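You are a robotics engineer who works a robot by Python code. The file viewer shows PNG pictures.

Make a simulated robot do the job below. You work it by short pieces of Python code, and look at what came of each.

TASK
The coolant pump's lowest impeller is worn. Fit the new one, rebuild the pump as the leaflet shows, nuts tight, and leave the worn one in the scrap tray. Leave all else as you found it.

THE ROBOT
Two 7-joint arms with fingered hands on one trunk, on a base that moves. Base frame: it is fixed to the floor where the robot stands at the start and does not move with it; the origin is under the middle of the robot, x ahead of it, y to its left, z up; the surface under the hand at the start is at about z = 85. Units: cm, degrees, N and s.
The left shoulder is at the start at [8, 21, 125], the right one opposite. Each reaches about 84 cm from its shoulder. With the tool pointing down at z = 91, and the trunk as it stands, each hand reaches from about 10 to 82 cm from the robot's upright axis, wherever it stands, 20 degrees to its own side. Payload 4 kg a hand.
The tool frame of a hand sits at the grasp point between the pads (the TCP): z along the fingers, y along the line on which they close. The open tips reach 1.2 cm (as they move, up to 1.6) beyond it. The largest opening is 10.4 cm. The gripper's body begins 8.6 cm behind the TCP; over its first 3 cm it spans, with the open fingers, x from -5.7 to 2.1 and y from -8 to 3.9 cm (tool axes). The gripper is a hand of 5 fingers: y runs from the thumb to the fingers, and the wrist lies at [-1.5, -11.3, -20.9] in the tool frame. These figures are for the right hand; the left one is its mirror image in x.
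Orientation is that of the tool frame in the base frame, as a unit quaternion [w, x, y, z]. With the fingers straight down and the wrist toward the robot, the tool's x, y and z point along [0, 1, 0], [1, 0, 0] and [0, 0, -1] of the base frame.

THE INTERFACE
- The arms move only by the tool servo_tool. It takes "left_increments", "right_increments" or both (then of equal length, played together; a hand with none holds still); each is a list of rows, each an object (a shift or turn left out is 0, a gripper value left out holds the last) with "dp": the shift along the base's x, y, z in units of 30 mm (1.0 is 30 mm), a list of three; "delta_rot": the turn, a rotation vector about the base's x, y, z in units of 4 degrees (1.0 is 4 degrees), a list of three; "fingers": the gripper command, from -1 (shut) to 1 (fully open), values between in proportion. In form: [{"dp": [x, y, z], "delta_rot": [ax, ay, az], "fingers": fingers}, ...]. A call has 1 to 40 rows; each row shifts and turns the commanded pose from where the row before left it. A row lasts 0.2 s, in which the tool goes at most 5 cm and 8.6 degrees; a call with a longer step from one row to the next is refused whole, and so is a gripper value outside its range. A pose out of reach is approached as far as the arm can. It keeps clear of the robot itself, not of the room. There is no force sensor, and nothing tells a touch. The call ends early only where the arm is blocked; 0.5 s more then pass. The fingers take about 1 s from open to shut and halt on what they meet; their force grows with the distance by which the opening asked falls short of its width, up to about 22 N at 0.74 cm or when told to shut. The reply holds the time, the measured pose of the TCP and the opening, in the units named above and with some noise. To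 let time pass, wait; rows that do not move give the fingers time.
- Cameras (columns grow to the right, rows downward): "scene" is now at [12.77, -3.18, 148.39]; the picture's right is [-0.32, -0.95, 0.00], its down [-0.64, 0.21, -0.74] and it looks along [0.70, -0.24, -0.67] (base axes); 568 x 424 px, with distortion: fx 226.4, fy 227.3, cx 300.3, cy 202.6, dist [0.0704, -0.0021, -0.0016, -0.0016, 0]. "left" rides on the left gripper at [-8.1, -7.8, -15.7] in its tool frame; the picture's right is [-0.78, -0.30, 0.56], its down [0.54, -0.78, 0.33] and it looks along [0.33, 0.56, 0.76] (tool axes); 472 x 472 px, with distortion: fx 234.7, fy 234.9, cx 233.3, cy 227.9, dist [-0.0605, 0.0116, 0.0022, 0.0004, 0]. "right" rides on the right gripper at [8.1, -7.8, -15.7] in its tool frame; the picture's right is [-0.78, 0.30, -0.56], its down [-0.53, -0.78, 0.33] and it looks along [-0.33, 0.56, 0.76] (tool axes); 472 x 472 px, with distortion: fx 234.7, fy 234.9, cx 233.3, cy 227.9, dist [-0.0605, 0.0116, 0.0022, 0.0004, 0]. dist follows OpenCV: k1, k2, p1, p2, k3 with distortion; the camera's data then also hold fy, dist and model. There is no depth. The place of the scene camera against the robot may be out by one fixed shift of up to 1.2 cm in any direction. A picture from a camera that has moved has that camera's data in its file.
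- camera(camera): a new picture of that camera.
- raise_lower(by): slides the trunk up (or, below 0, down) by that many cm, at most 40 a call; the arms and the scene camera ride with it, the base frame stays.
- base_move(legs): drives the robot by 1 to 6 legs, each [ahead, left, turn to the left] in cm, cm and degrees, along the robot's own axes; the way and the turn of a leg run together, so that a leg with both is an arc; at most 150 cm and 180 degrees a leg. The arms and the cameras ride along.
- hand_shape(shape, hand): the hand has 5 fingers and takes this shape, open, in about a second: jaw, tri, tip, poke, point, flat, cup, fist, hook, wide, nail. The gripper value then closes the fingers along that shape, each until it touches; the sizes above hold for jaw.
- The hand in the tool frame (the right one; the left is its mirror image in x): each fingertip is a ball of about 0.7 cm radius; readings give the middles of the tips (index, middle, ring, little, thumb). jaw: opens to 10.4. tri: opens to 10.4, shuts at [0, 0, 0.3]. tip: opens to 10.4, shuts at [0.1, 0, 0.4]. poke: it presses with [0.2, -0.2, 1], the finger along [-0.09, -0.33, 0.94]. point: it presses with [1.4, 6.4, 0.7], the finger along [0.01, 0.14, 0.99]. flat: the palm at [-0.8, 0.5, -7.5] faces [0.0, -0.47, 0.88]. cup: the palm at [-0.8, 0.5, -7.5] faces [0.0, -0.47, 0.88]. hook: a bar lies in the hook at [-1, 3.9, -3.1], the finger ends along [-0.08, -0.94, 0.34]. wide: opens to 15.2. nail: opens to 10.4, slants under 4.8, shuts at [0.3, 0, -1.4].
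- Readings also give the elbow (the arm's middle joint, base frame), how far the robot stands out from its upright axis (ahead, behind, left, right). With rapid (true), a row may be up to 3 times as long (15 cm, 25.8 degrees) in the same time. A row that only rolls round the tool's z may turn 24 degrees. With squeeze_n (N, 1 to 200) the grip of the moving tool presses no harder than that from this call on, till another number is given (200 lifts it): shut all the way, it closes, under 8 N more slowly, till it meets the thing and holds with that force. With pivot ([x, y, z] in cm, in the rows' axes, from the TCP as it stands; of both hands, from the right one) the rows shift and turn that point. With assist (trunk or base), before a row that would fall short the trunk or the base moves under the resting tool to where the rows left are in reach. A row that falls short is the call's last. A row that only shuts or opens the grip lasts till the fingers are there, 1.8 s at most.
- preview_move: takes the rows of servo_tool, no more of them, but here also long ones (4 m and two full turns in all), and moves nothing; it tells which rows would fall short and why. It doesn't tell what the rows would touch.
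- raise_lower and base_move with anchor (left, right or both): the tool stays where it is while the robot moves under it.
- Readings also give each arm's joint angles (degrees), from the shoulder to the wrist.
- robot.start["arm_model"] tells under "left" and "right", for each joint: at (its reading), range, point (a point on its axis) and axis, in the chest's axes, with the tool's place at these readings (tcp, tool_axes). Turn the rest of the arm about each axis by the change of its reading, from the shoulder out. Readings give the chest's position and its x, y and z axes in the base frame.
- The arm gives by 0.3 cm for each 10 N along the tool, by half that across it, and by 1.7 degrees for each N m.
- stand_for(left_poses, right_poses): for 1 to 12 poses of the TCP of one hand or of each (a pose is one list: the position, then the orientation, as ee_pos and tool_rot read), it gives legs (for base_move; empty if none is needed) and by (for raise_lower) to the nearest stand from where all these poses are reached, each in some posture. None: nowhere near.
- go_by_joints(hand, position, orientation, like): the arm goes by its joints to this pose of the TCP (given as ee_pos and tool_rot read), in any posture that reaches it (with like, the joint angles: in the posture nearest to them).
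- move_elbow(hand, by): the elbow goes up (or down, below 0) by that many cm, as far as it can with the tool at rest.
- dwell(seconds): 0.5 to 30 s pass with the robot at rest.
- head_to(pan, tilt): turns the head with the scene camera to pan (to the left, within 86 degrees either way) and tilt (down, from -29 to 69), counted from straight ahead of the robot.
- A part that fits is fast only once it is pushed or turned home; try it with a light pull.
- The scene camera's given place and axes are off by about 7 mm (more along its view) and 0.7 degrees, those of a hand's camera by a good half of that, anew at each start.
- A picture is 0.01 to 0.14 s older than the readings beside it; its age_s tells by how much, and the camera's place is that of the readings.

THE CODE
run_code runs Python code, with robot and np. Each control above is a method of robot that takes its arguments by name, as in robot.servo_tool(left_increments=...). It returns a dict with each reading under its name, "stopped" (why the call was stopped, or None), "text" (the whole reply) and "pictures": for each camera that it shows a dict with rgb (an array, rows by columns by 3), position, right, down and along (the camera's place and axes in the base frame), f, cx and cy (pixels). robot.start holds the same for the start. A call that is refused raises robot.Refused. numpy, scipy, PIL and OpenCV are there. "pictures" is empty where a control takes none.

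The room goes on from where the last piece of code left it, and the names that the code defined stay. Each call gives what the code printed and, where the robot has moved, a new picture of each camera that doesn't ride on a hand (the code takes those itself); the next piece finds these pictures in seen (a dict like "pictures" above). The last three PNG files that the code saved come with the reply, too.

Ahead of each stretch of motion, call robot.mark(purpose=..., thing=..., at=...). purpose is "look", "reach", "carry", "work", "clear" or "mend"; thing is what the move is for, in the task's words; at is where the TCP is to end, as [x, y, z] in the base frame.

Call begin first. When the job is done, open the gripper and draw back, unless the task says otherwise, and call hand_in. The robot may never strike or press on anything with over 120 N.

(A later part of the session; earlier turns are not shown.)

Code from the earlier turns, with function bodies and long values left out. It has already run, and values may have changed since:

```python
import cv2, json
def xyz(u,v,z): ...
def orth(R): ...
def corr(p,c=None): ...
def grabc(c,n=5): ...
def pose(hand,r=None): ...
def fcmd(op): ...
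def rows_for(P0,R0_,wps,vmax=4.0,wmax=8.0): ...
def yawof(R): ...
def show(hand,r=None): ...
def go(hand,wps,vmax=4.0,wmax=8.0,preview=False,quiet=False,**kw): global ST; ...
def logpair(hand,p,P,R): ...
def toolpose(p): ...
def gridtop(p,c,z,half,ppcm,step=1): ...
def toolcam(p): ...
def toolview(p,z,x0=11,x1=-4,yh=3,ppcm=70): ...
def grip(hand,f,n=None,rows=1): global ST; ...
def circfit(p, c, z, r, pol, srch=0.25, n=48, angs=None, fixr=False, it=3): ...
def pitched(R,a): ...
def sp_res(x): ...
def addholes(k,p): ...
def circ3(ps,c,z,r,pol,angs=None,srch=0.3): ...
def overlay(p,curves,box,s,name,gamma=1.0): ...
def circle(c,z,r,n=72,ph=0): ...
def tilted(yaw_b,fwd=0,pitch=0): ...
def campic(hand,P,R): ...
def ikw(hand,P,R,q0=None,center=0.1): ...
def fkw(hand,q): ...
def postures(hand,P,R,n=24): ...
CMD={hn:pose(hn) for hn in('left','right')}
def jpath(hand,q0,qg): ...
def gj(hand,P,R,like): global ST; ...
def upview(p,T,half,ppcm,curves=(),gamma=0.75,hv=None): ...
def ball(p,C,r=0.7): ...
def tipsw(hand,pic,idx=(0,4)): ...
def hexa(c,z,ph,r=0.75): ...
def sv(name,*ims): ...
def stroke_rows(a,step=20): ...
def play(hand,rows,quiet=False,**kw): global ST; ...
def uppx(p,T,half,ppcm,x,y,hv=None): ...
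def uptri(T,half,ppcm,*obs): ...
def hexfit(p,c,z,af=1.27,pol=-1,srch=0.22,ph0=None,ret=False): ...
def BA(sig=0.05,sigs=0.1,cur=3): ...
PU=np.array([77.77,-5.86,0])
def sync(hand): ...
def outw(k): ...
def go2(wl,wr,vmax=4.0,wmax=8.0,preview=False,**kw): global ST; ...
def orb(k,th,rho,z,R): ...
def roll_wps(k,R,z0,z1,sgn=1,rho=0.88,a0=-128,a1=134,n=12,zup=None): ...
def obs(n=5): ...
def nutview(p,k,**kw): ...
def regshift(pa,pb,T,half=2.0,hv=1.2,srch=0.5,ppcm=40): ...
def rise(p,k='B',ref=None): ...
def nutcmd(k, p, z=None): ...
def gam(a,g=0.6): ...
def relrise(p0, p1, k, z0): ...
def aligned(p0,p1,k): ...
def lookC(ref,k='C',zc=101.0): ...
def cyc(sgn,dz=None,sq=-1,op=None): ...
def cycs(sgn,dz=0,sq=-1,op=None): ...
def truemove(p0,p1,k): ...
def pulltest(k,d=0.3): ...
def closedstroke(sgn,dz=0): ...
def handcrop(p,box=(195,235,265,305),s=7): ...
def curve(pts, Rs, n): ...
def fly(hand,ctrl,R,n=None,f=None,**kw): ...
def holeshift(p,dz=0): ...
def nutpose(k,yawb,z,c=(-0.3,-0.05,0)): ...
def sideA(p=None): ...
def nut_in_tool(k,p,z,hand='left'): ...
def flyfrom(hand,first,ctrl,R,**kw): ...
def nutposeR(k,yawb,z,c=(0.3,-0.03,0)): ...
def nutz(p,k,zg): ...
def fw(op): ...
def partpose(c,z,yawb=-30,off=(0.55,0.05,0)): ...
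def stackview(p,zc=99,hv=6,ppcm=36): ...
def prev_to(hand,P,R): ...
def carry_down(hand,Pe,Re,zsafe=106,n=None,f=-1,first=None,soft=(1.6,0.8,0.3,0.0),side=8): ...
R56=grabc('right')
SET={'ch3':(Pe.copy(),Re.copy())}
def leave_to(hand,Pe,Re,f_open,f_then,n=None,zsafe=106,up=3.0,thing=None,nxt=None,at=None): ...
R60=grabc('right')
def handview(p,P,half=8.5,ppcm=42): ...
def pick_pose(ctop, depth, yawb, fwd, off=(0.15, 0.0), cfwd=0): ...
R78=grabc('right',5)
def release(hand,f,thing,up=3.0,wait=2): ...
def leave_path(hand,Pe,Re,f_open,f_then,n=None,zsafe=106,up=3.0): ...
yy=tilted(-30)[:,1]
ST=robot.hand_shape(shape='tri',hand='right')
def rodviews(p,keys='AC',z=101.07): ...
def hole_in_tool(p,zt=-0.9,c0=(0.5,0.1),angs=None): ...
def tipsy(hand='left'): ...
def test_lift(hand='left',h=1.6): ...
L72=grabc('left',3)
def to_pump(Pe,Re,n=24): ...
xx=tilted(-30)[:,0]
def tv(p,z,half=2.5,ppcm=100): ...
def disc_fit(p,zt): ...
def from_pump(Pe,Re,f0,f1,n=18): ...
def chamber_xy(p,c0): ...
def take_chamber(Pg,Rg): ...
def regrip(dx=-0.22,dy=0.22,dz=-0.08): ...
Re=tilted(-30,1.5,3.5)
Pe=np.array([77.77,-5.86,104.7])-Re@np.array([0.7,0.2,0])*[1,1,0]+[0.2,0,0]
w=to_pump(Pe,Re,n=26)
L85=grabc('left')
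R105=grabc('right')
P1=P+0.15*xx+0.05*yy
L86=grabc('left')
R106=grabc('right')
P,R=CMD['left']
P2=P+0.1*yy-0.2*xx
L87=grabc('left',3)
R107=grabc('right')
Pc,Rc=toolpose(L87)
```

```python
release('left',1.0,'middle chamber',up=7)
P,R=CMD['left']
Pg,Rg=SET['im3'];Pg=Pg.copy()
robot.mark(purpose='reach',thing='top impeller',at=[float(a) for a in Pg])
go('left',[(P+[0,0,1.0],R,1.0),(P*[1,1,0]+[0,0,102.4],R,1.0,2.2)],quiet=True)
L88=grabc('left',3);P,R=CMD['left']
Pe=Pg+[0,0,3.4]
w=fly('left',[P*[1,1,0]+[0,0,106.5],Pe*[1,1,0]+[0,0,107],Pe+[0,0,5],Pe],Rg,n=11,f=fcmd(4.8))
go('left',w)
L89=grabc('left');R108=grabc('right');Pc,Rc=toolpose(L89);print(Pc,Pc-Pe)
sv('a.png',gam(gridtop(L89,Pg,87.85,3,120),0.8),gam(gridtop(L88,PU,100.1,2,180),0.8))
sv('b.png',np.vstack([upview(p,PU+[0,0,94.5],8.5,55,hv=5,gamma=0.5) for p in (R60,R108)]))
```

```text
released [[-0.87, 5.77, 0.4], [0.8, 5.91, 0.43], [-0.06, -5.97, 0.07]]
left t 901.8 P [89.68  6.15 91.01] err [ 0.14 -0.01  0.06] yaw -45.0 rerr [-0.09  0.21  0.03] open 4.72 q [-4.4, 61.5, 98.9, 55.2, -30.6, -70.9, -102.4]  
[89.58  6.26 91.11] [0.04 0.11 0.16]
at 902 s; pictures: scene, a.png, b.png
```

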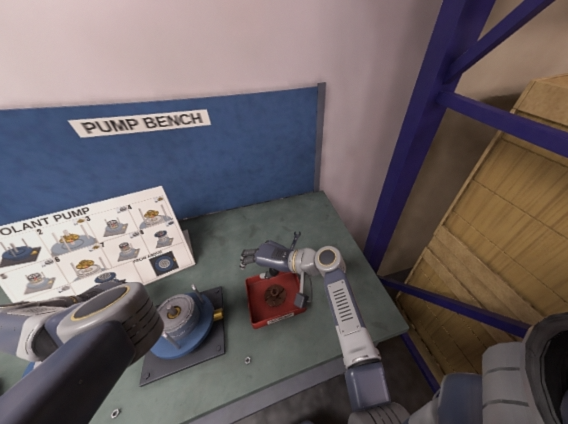

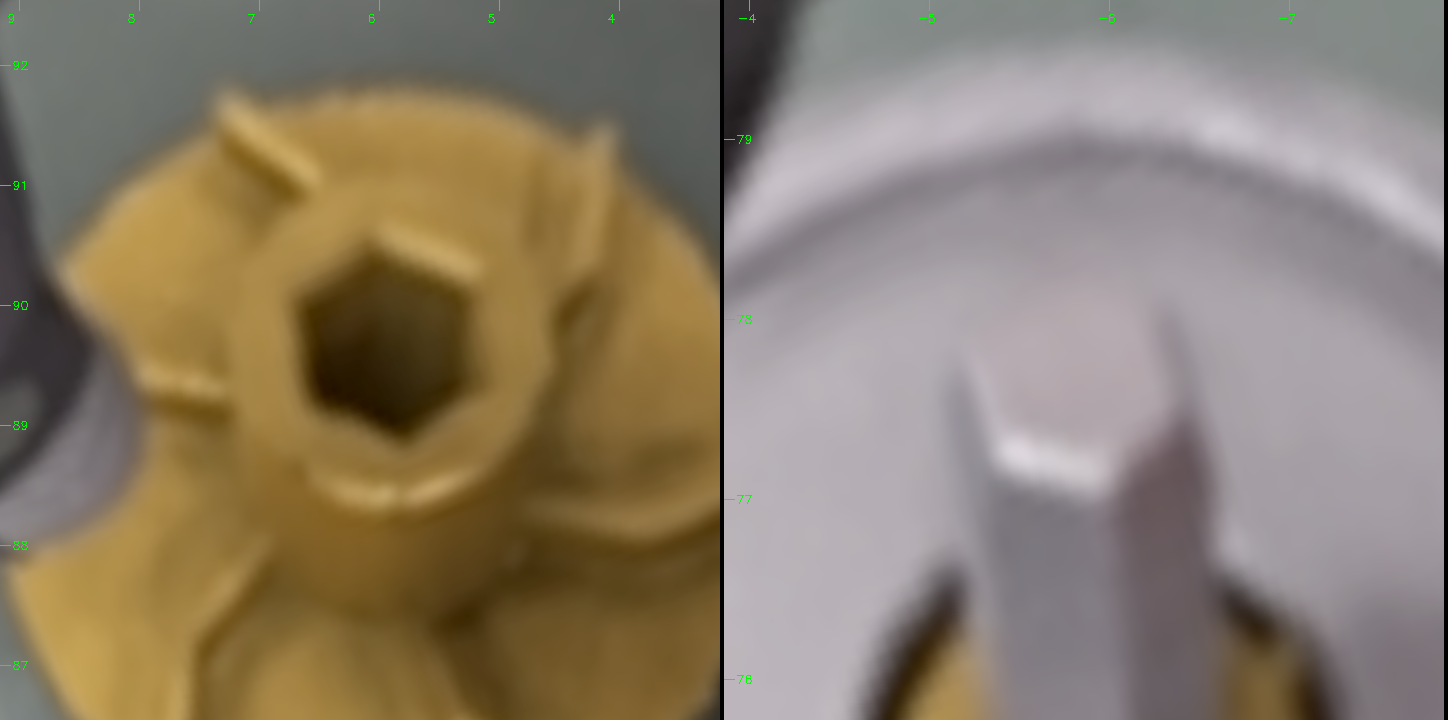

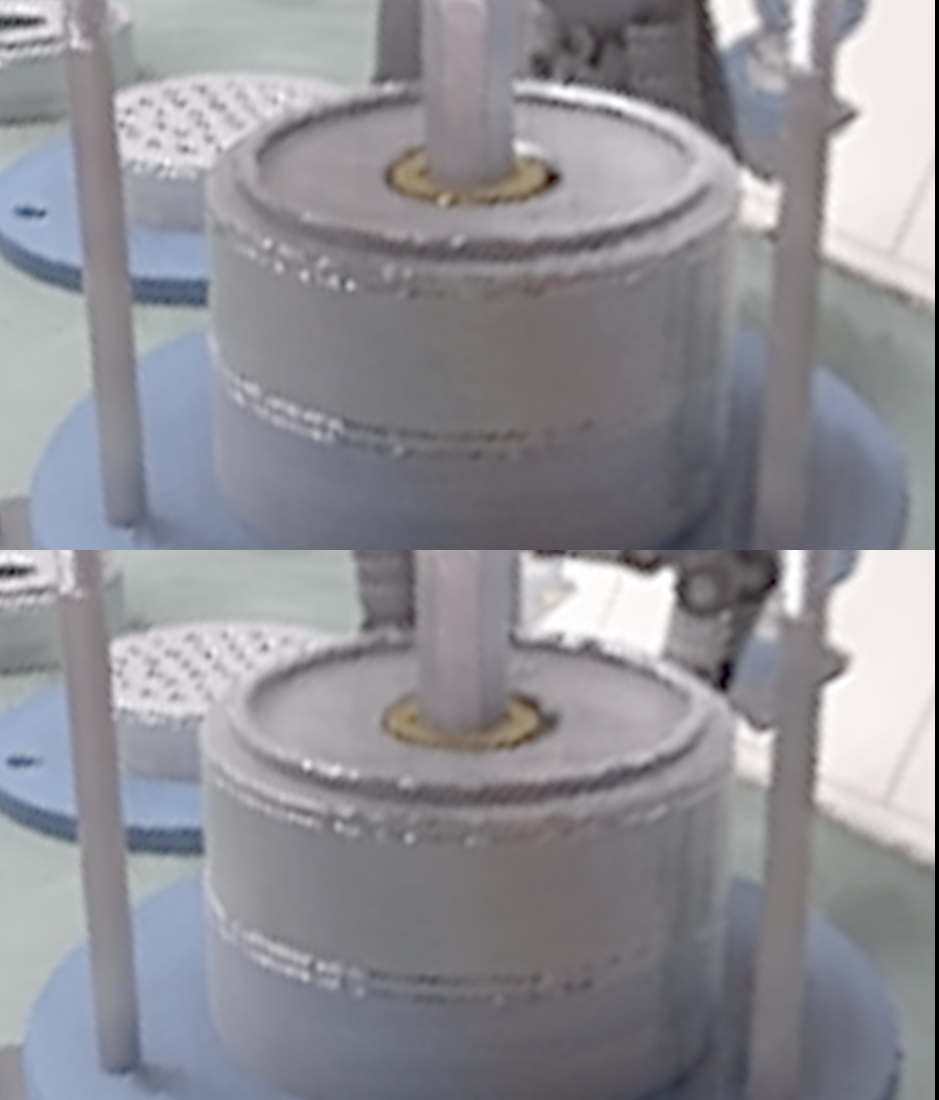

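```python
Pg=Pg+Rg@np.array([-0.15,0.2,0])+[0,0,-0.15]
go('left',[(Pg+[0,0,2.0],Rg,fcmd(4.8)),(Pg+[0,0,0.8],Rg,fcmd(4.5)),(Pg,Rg,fcmd(4.2))],quiet=True)
grip('left',-1,15)
assert 1.8<ST['left_opening']<2.8
play('left',[{'dp':[0,0,0],'fingers':-1.0}]*1,quiet=True)
L90=grabc('left',3);zt=toolpose(L90)[0][2]-87.85;df=disc_fit(L90,zt);print(zt,df)
Re=tilted(-21.5)
Pe=np.array([77.75,-5.875,103.6])-Re@np.array([df[0][0],df[0][1],0])+[0.15,0,0]
robot.mark(purpose='carry',thing='top impeller',at=[float(a) for a in Pe*[1,1,0]+[0,0,98.8]])
w=flyfrom('left',[(Pg+[0,0,0.6],Rg,-1),(Pg+[0,0,2],Rg,-1)],[Pg+[0,0,15],Pg*[1,1,0]+[0,0,108],Pe+[0,0,5],Pe],Re,n=14,f=-1)
go('left',w)
L91=grabc('left');R109=grabc('right');Pc,Rc=toolpose(L91);df=disc_fit(L91,zt);print(Pc,df,Pc+Rc@df[0])
sv('a.png',upview(R109,PU+[0,0,101.5],5,90,hv=4,gamma=0.6),tv(L91,zt),np.vstack([rodviews(L91,'A'),rodviews(L91,'B')]))
```

```text
left t 904.7 P [89.63  5.83 87.44] err [ 0.06 -0.08  0.04] yaw -45.0 rerr [-0.04  0.11  0.03] open 2.06 q [-2.0, 58.0, 98.8, 48.5, -28.5, -66.0, -102.9]  
[-0.92, 1.53, 0.37] [0.03, -1.74, 0.24]
-0.4076541681995707 (array([0.11, 0.14, 2.14]), 3.55, np.float64(0.024354244491085364), 27)
left t 908.8 P [ 77.71  -5.94 103.62] err [-0.01 -0.06  0.02] yaw -36.7 rerr [ 0.15  0.46 -0.16] open 1.96 q [-47.6, 73.3, 104.6, 105.5, -32.4, -79.4, -90.5]  
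[ 77.51  -5.96 103.69] (array([ 0.05, -0.01,  2.14]), 3.55, np.float64(0.10888613146331094), 27) [ 77.52  -5.91 101.54]
at 909 s; pictures: scene, a.png
```

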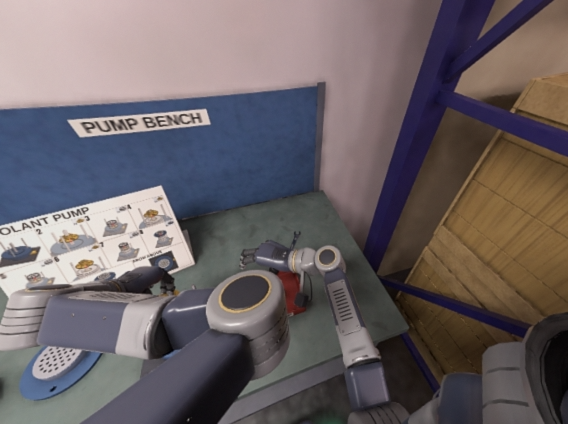

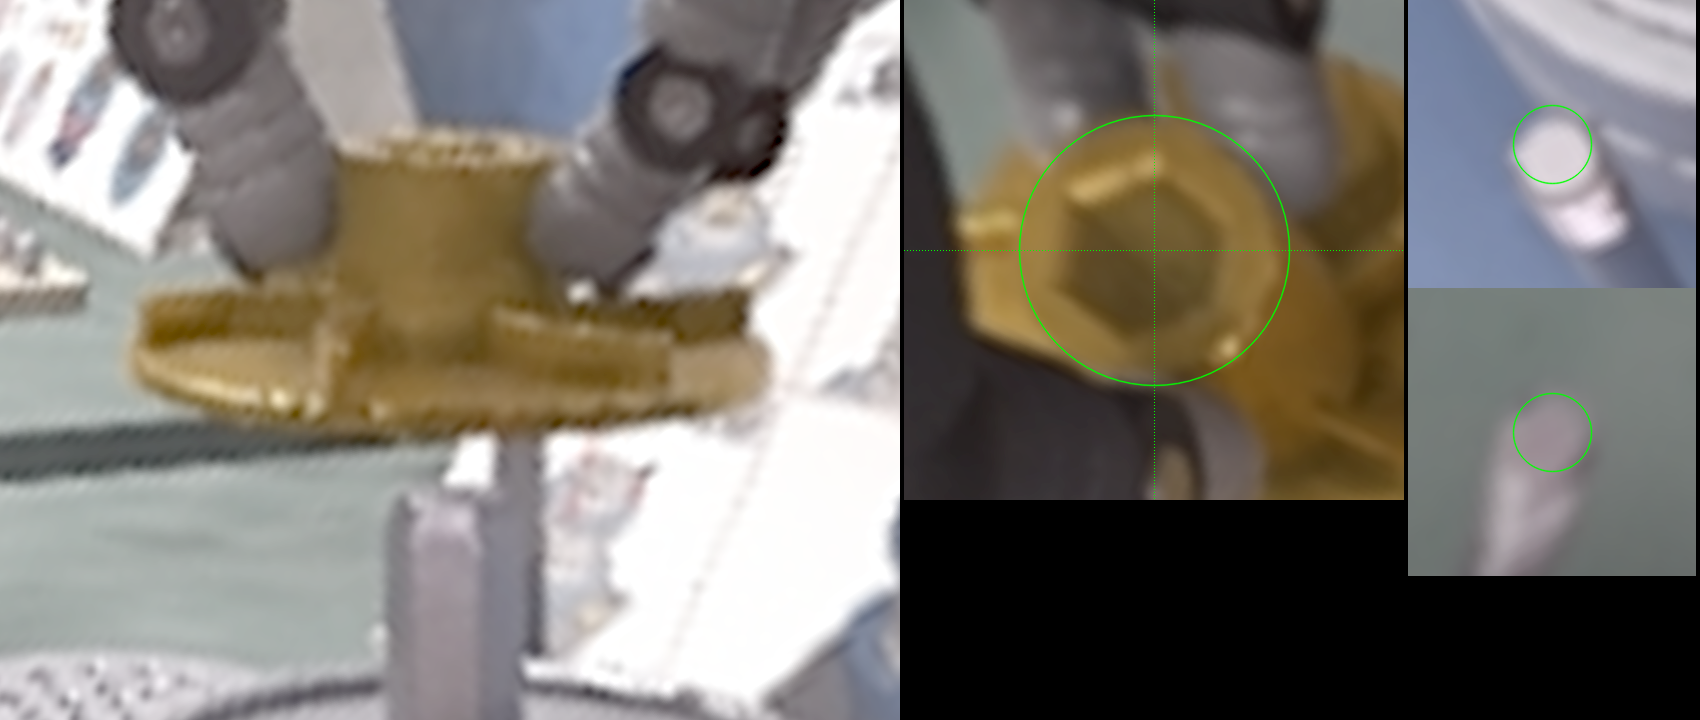

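```python
P,R=CMD['left']
P1=P+[0.05,0.05,0]
go('left',[(P1+[0,0,-0.8],R,-1),(P1+[0,0,-2.3],R,-1,0.3),(P1+[0,0,-3.4],R,-1,0.55)])
print(ST['left_fingertips'])
L92=grabc('left',3);R110=grabc('right',3)
sv('a.png',upview(R110,PU+[0,0,99],5,80,hv=4,gamma=0.6),tv(L92,-0.4))
```

```text
left t 910.7 P [ 77.79  -6.08 100.24] err [ 0.02 -0.25  0.04] yaw -36.4 rerr [0.1  0.31 0.09] open 1.96 q [-47.6, 69.7, 108.8, 102.5, -27.6, -76.0, -92.4]  
[[-0.87, 1.49, 0.4], [1.04, 1.55, 0.44], [2.5, -0.52, -6.55], [3.72, -0.65, -7.06], [-0.01, -1.74, 0.31]]
at 911 s; pictures: scene, a.png
```

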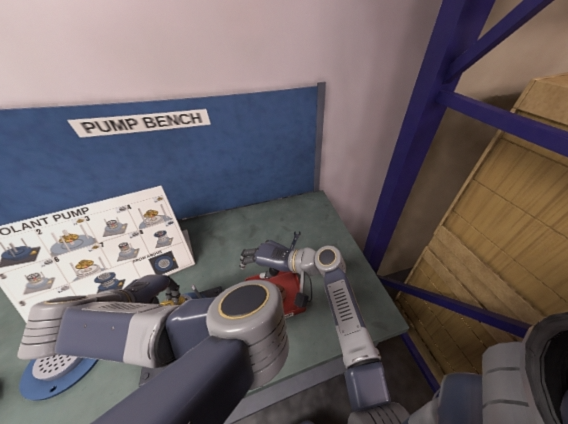

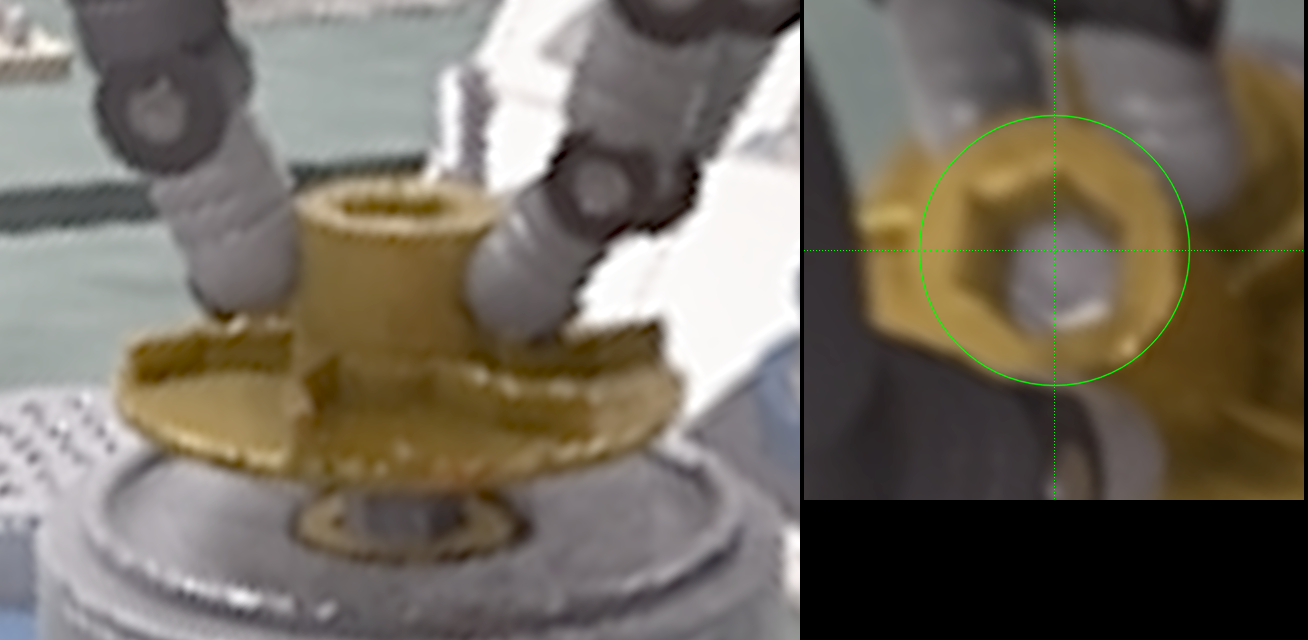

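```python
P,R=CMD['left']
Ps=P*[1,1,0]+[0,0,98.7]
go('left',[(Ps+[0,0,0.6],R,-1),(Ps,R,-1,0.3)])
release('left',fcmd(4.8),'top impeller',up=4)
C3=np.array([88.3,37.55,87.85])
Pg,Rg=pick_pose(C3,0.8,20,1.5,off=(0.5,0.05));Pg=Pg+[0.05,0,-0.05]
robot.mark(purpose='reach',thing='top chamber',at=[float(a) for a in Pg])
w=from_pump(Pg+[0,0,2.8],Rg,fcmd(4.8),1.0)
go('left',w)
R111=grabc('right');L93=grabc('left');Pc,Rc=toolpose(L93);print(Pc,Pc-CMD['left'][0])
c=chamber_xy(L93,C3);print(c,Rc.T@(c[0]-(Pc-[0,0,2.8])))
sv('a.png',gam(gridtop(L93,C3,87.85,7,50),0.8),np.vstack([upview(p,PU+[0,0,97.5],8.5,45,hv=4,gamma=0.5) for p in (R56,R111)]))
```

```text
left t 911.6 P [77.69 -5.93 98.81] err [-0.08 -0.1   0.11] yaw -36.4 rerr [0.05 0.15 0.09] open 1.96 q [-47.2, 68.5, 110.5, 100.8, -25.8, -74.4, -93.5]  
released [[-0.92, 3.14, 0.43], [0.9, 3.09, 0.46], [-0.04, -3.33, 0.29]]
left t 919.7 P [88.27 37.08 89.71] err [-0.07  0.03 -0.09] yaw 4.9 rerr [-0.16  0.28 -0.06] open 9.83 q [34.7, 61.8, 94.3, 35.8, -33.5, -49.6, -79.3]  
[88.28 37.01 89.86] [-0.07 -0.04  0.06]
(array([88.04, 37.67, 87.85]), 1.57, np.float64(0.023496884707117416), 36) [ 0.68 -0.16 -0.8 ]
at 920 s; pictures: scene, a.png
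```

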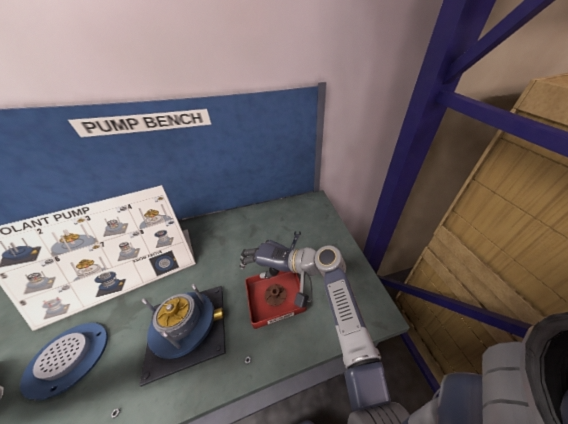

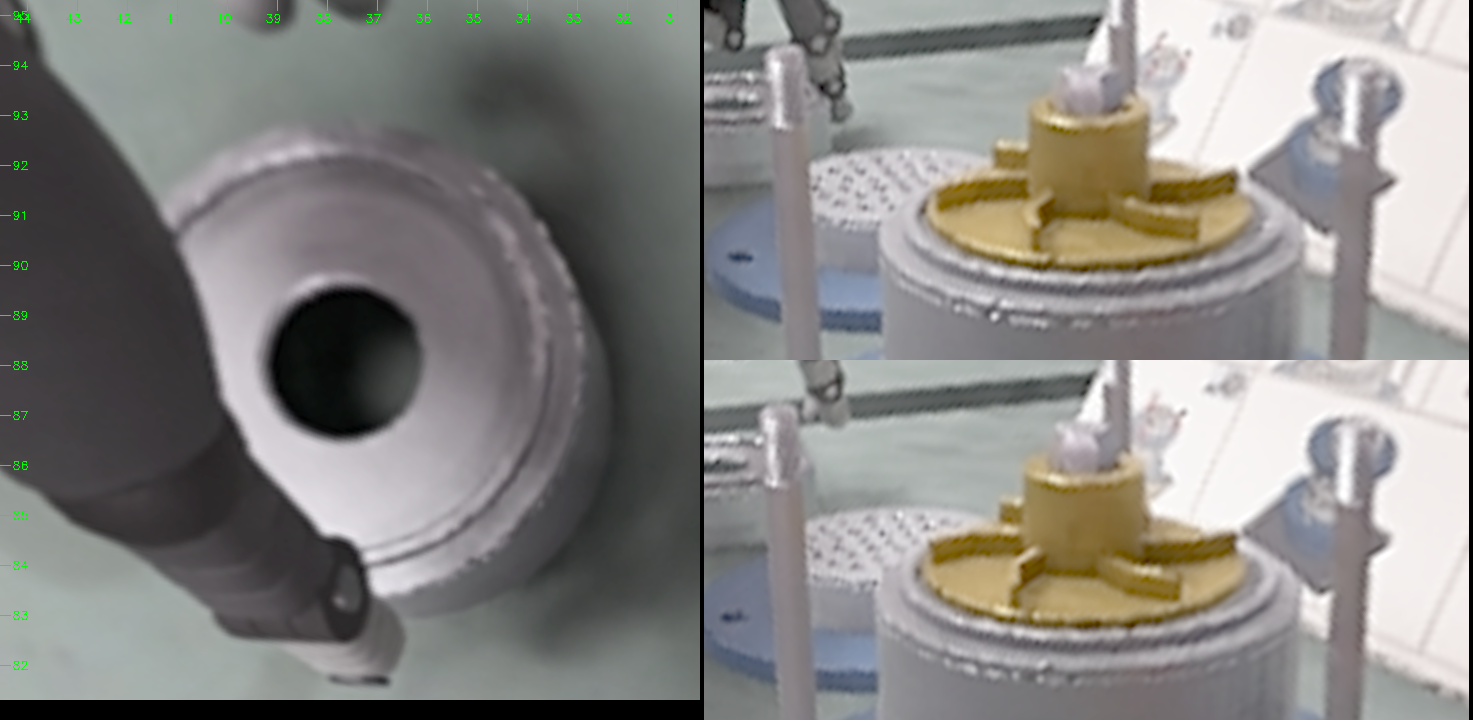

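```python
Pg=Pg+Rg@np.array([0.15,-0.15,0])*[1,1,0]
good=take_chamber(Pg,Rg) and tipsy()[0]<5.42
L94=grabc('left',3);print(good,toolpose(L94)[0]-Pg)
if good:
    robot.mark(purpose='carry',thing='top chamber',at=[77.4,-6.2,98.4])
    print(test_lift())
L95=grabc('left',3)
sv('a.png',*[cv2.resize(gam(p['rgb'][190:360,160:330],0.7),None,fx=3.5,fy=3.5,interpolation=cv2.INTER_CUBIC) for p in (L72,L94,L95)])
```

```text
[ 5.94  5.93 -5.95]
left t 922.0 P [88.1  37.07 87.06] err [-0.08 -0.11  0.06] yaw 4.9 rerr [-0.3  -0.22 -0.06] open 9.26 q [38.9, 59.3, 93.5, 28.2, -32.6, -45.1, -79.9]  
[-0.96, 5.36, 0.4] [-0.05, -5.36, 0.24]
[ 5.36  5.18 -5.36] 9.26
False [-0.11  0.02  0.25]
at 923 s; pictures: scene, a.png
```

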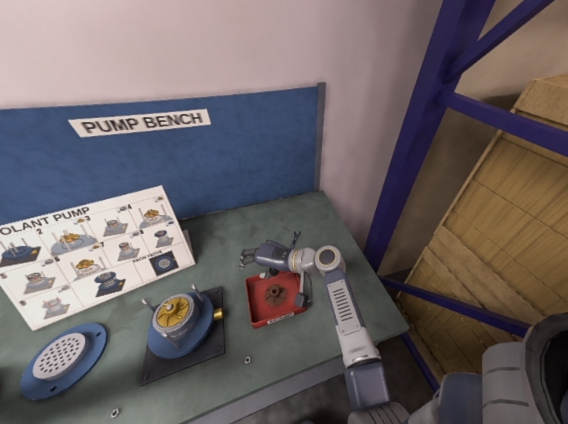

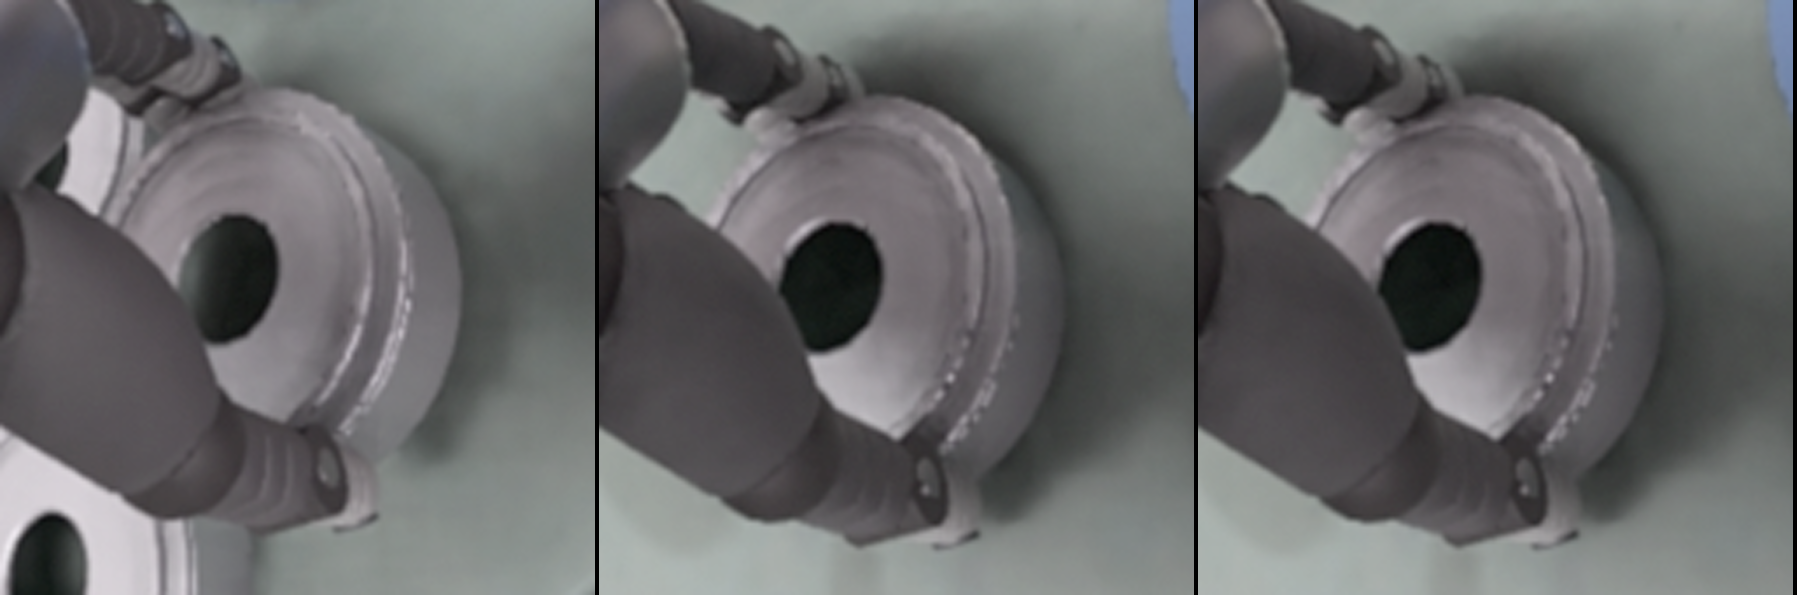

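```python
robot.mark(purpose='mend',thing='top chamber',at=[float(a) for a in CMD['left'][0]])
good=regrip(dx=-0.15,dy=-0.15,dz=-0.1)
L94=grabc('left',3);print(good,toolpose(L94)[0]-Pg)
if good:
    robot.mark(purpose='carry',thing='top chamber',at=[77.4,-6.2,98.4])
    print(test_lift())
L95=grabc('left',3)
sv('a.png',*[cv2.resize(gam(p['rgb'][190:360,160:330],0.7),None,fx=3.5,fy=3.5,interpolation=cv2.INTER_CUBIC) for p in (L72,L94,L95)])
```

```text
[ 5.6   5.64 -5.84]
left t 926.0 P [87.81 37.01 86.99] err [-0.24 -0.01  0.09] yaw 4.9 rerr [-0.07  0.04 -0.06] open 9.27 q [38.4, 59.1, 93.5, 28.9, -32.6, -45.2, -79.8]  
[-0.91, 5.51, 0.43] [-0.02, -5.29, 0.29]
[ 5.4   5.35 -5.13] 9.01
True [-0.39 -0.15  0.04]
tips [ 5.4   5.35 -5.13] [ 5.4   5.38 -4.98]
True
at 928 s; pictures: scene, a.png
```

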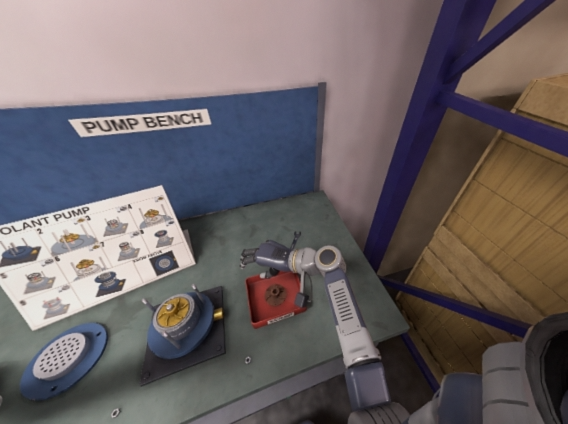

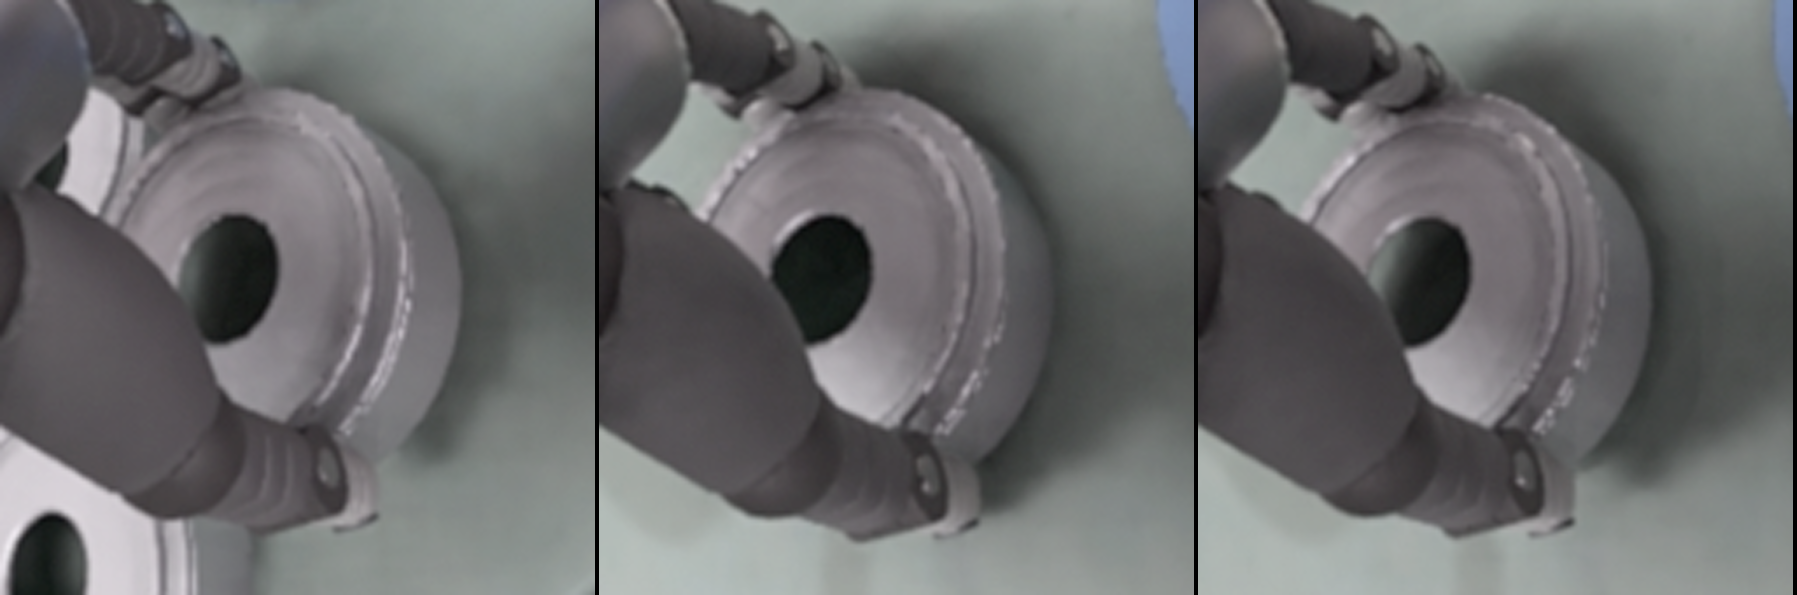

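```python
Re=tilted(-30,1.5,2.5)
Pe=np.array([77.77,-5.86,104.7])-Re@np.array([0.68,0.28,0])*[1,1,0]+[0.28,0,0]
w=to_pump(Pe,Re,n=26)
go('left',w+[(Pe+[0,0,-1.2],Re,-1),(Pe+[0,0,-2.6],Re,-1),(Pe+[0,0,-3.7],Re,-1),(Pe+[0,0,-4.4],Re,-1)])
print(tipsy())
L96=grabc('left');R112=grabc('right');Pc,Rc=toolpose(L96);print(Pc,Pc-CMD['left'][0])
sv('a.png',upview(R112,PU+[0,0,99.5],8.5,55,hv=6,gamma=0.55),gam(gridtop(L96,PU,Pc[2]+0.78,6,55),0.7),np.vstack([rodviews(L96,'A'),rodviews(L96,'B')]))
```

```text
left t 934.8 P [ 77.32  -6.2  101.13] err [-0.05 -0.06  0.83] yaw -44.6 rerr [-0.02 -0.36  0.4 ] open 0.0 q [-47.3, 68.3, 107.3, 103.1, -25.0, -80.9, -99.9]  
[0.57 0.11 0.04]
[ 77.18  -6.26 101.05] [-0.19 -0.12  0.75]
at 935 s; pictures: scene, a.png
```

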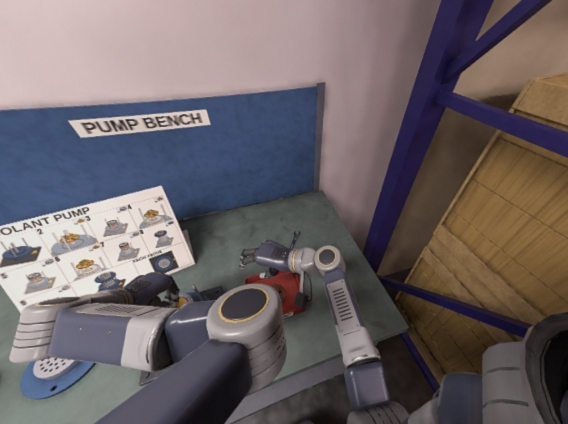

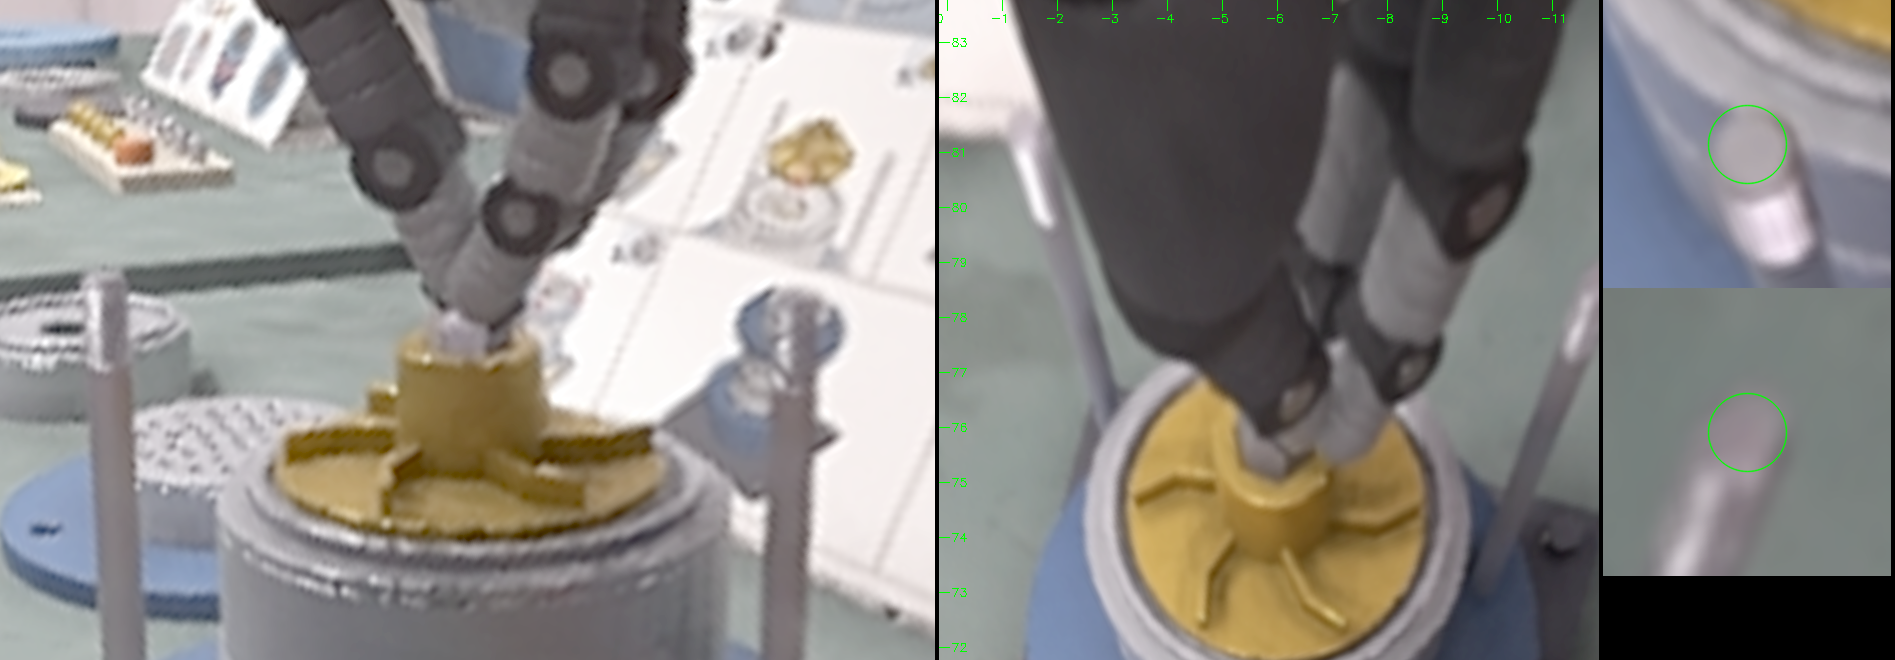

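```python
CMD['left']=(np.array([77.35,-6.18,100.95]),CMD['left'][1]) if False else CMD['left']
sv('b.png',upview(R112,xyz(0,42,87),16,25,hv=8,gamma=0.7),upview(R111,xyz(0,42,87),16,25,hv=8,gamma=0.7))
P,R=CMD['left']
robot.mark(purpose='mend',thing='top chamber',at=[88.3,37.3,93.0])
go('left',[(P+[0,0,1.5],R,-1),(P+[0,0,3.5],R,fcmd(5))])
L97=grabc('left');ps=grabc('scene',3)
sv('a.png',cv2.resize(gam(L97['rgb'],0.7),None,fx=2,fy=2,interpolation=cv2.INTER_CUBIC))
```

```text
left t 936.2 P [ 77.4   -6.26 103.61] err [ 0.03 -0.12 -0.19] yaw -44.7 rerr [-0.07  0.37  0.25] open 4.94 q [-47.4, 71.1, 103.9, 105.8, -29.0, -84.0, -98.3]
at 936 s; pictures: scene, b.png, a.png
```

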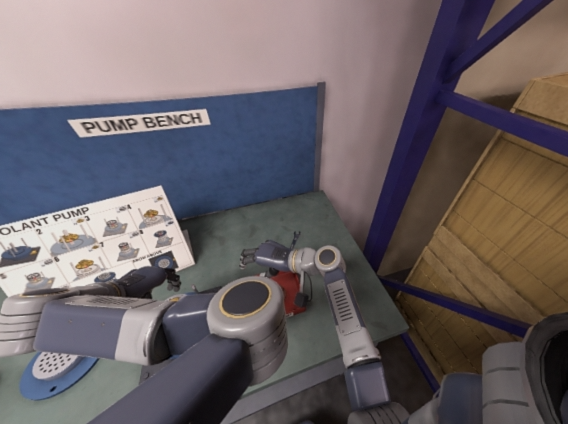

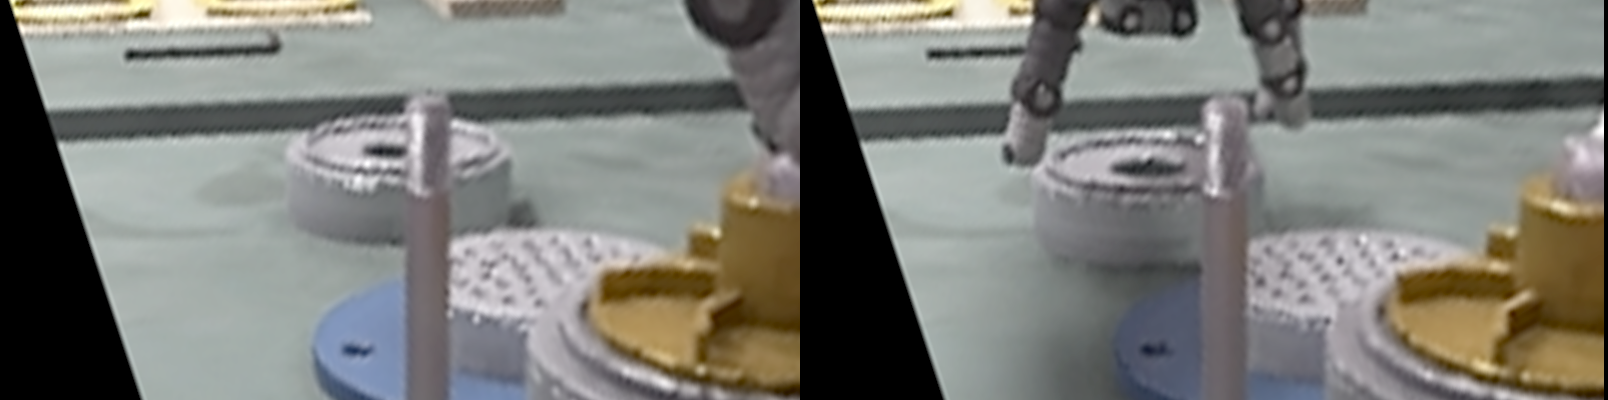

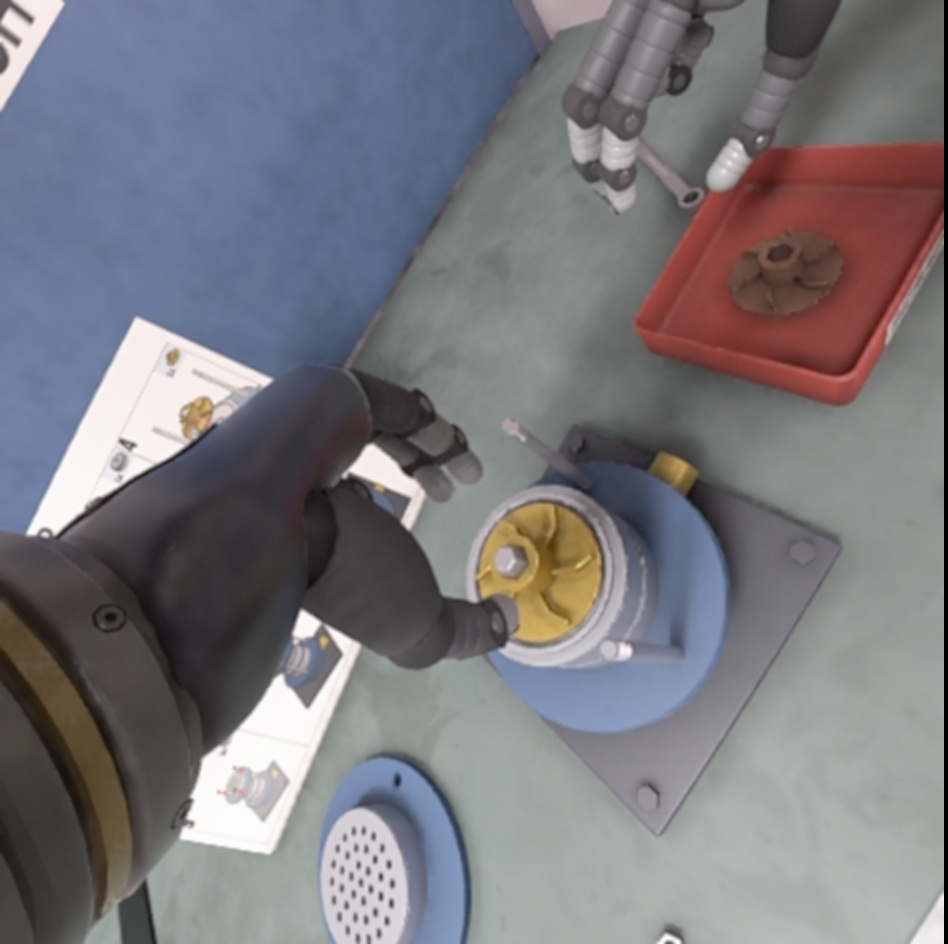

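```python
R113=grabc('right',8)
sv('a.png',gam(gridtop(R111,[90,40],87.85,10,40),0.8),gam(gridtop(R113,[90,40],87.85,10,40),0.8))
```

```text
at 936 s; pictures: a.png
```

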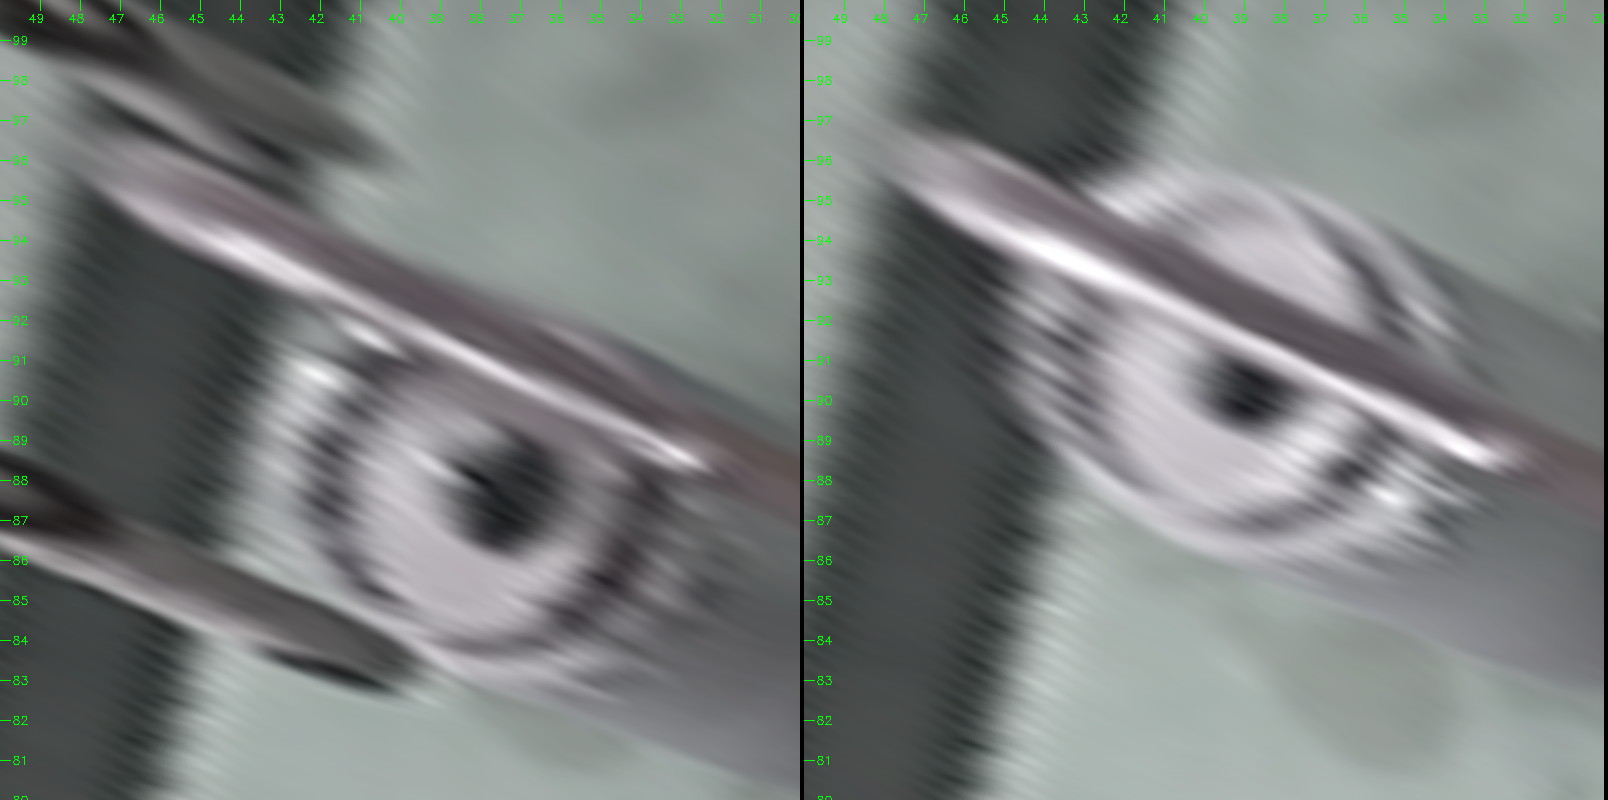

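```python
C3=np.array([91.25,39.2,87.85])
for yb in (20,35,50):
    Pg,Rg=pick_pose(C3,1.08,yb,-1.0,off=(0.42,0.05));print(yb,prev_to('left',Pg,Rg)[:260], ikw('left',Pg,Rg)[:2])
```

```text
20 left hand would fall short: row 1 (row 1: joint 4 at its end (1 is at the shoulder); short by 1.2 cm and 1.0 degrees; the last pose is in reach with the trunk moved by -15.0 cm; with assist the robot looks for a place from which the rows are in reach) (array([ 54.,  62.,  44.,   2.,  -9., -34., -58.]), np.float64(2.77))
35 every row is in reach (array([ 48.,  58.,  43.,   8., -18., -31., -35.]), np.float64(0.14))
50 every row is in reach (array([ 43.,  56.,  40.,  13., -33., -30.,  -5.]), np.float64(0.04))
at 936 s; pictures: scene
```

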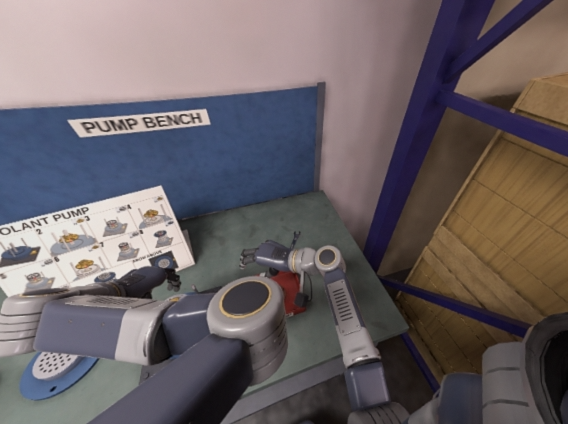

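```python
Pg,Rg=pick_pose(C3,1.08,42,-1.0,off=(0.42,0.05));Pg=Pg+[0.05,0,-0.05]
robot.mark(purpose='mend',thing='top chamber',at=[float(a) for a in Pg])
P,R=CMD['left'];Pe=Pg+[0,0,3.1]
w=fly('left',[P*[1,1,0]+[0,0,107],Pe*[1,1,0]+[0,0,105],Pe+[0,0,6],Pe],Rg,n=18,f=1.0)
go('left',w)
L98=grabc('left');Pc,Rc=toolpose(L98);print(Pc,Pc-CMD['left'][0])
c=chamber_xy(L98,C3);c=chamber_xy(L98,c[0]);print(c,Rc.T@(c[0]-(Pc-[0,0,3.1])))
sv('a.png',gam(gridtop(L98,C3,87.85,7,50),0.8),cv2.resize(gam(L98['rgb'],0.7),None,fx=1.5,fy=1.5,interpolation=cv2.INTER_CUBIC))
```

```text
left t 942.4 P [91.39 38.81 89.84] err [-0.06  0.01  0.02] yaw 26.9 rerr [-0.03  0.08 -0.09] open 9.56 q [35.2, 62.2, 88.2, 25.9, -51.7, -34.3, -38.4]  
[91.24 38.79 89.82] [-0.2  -0.01 -0.  ]
(array([90.95, 39.33, 87.85]), 1.57, np.float64(0.02361669152389545), 36) [ 0.6  -0.04 -1.13]
at 943 s; pictures: scene, a.png
```

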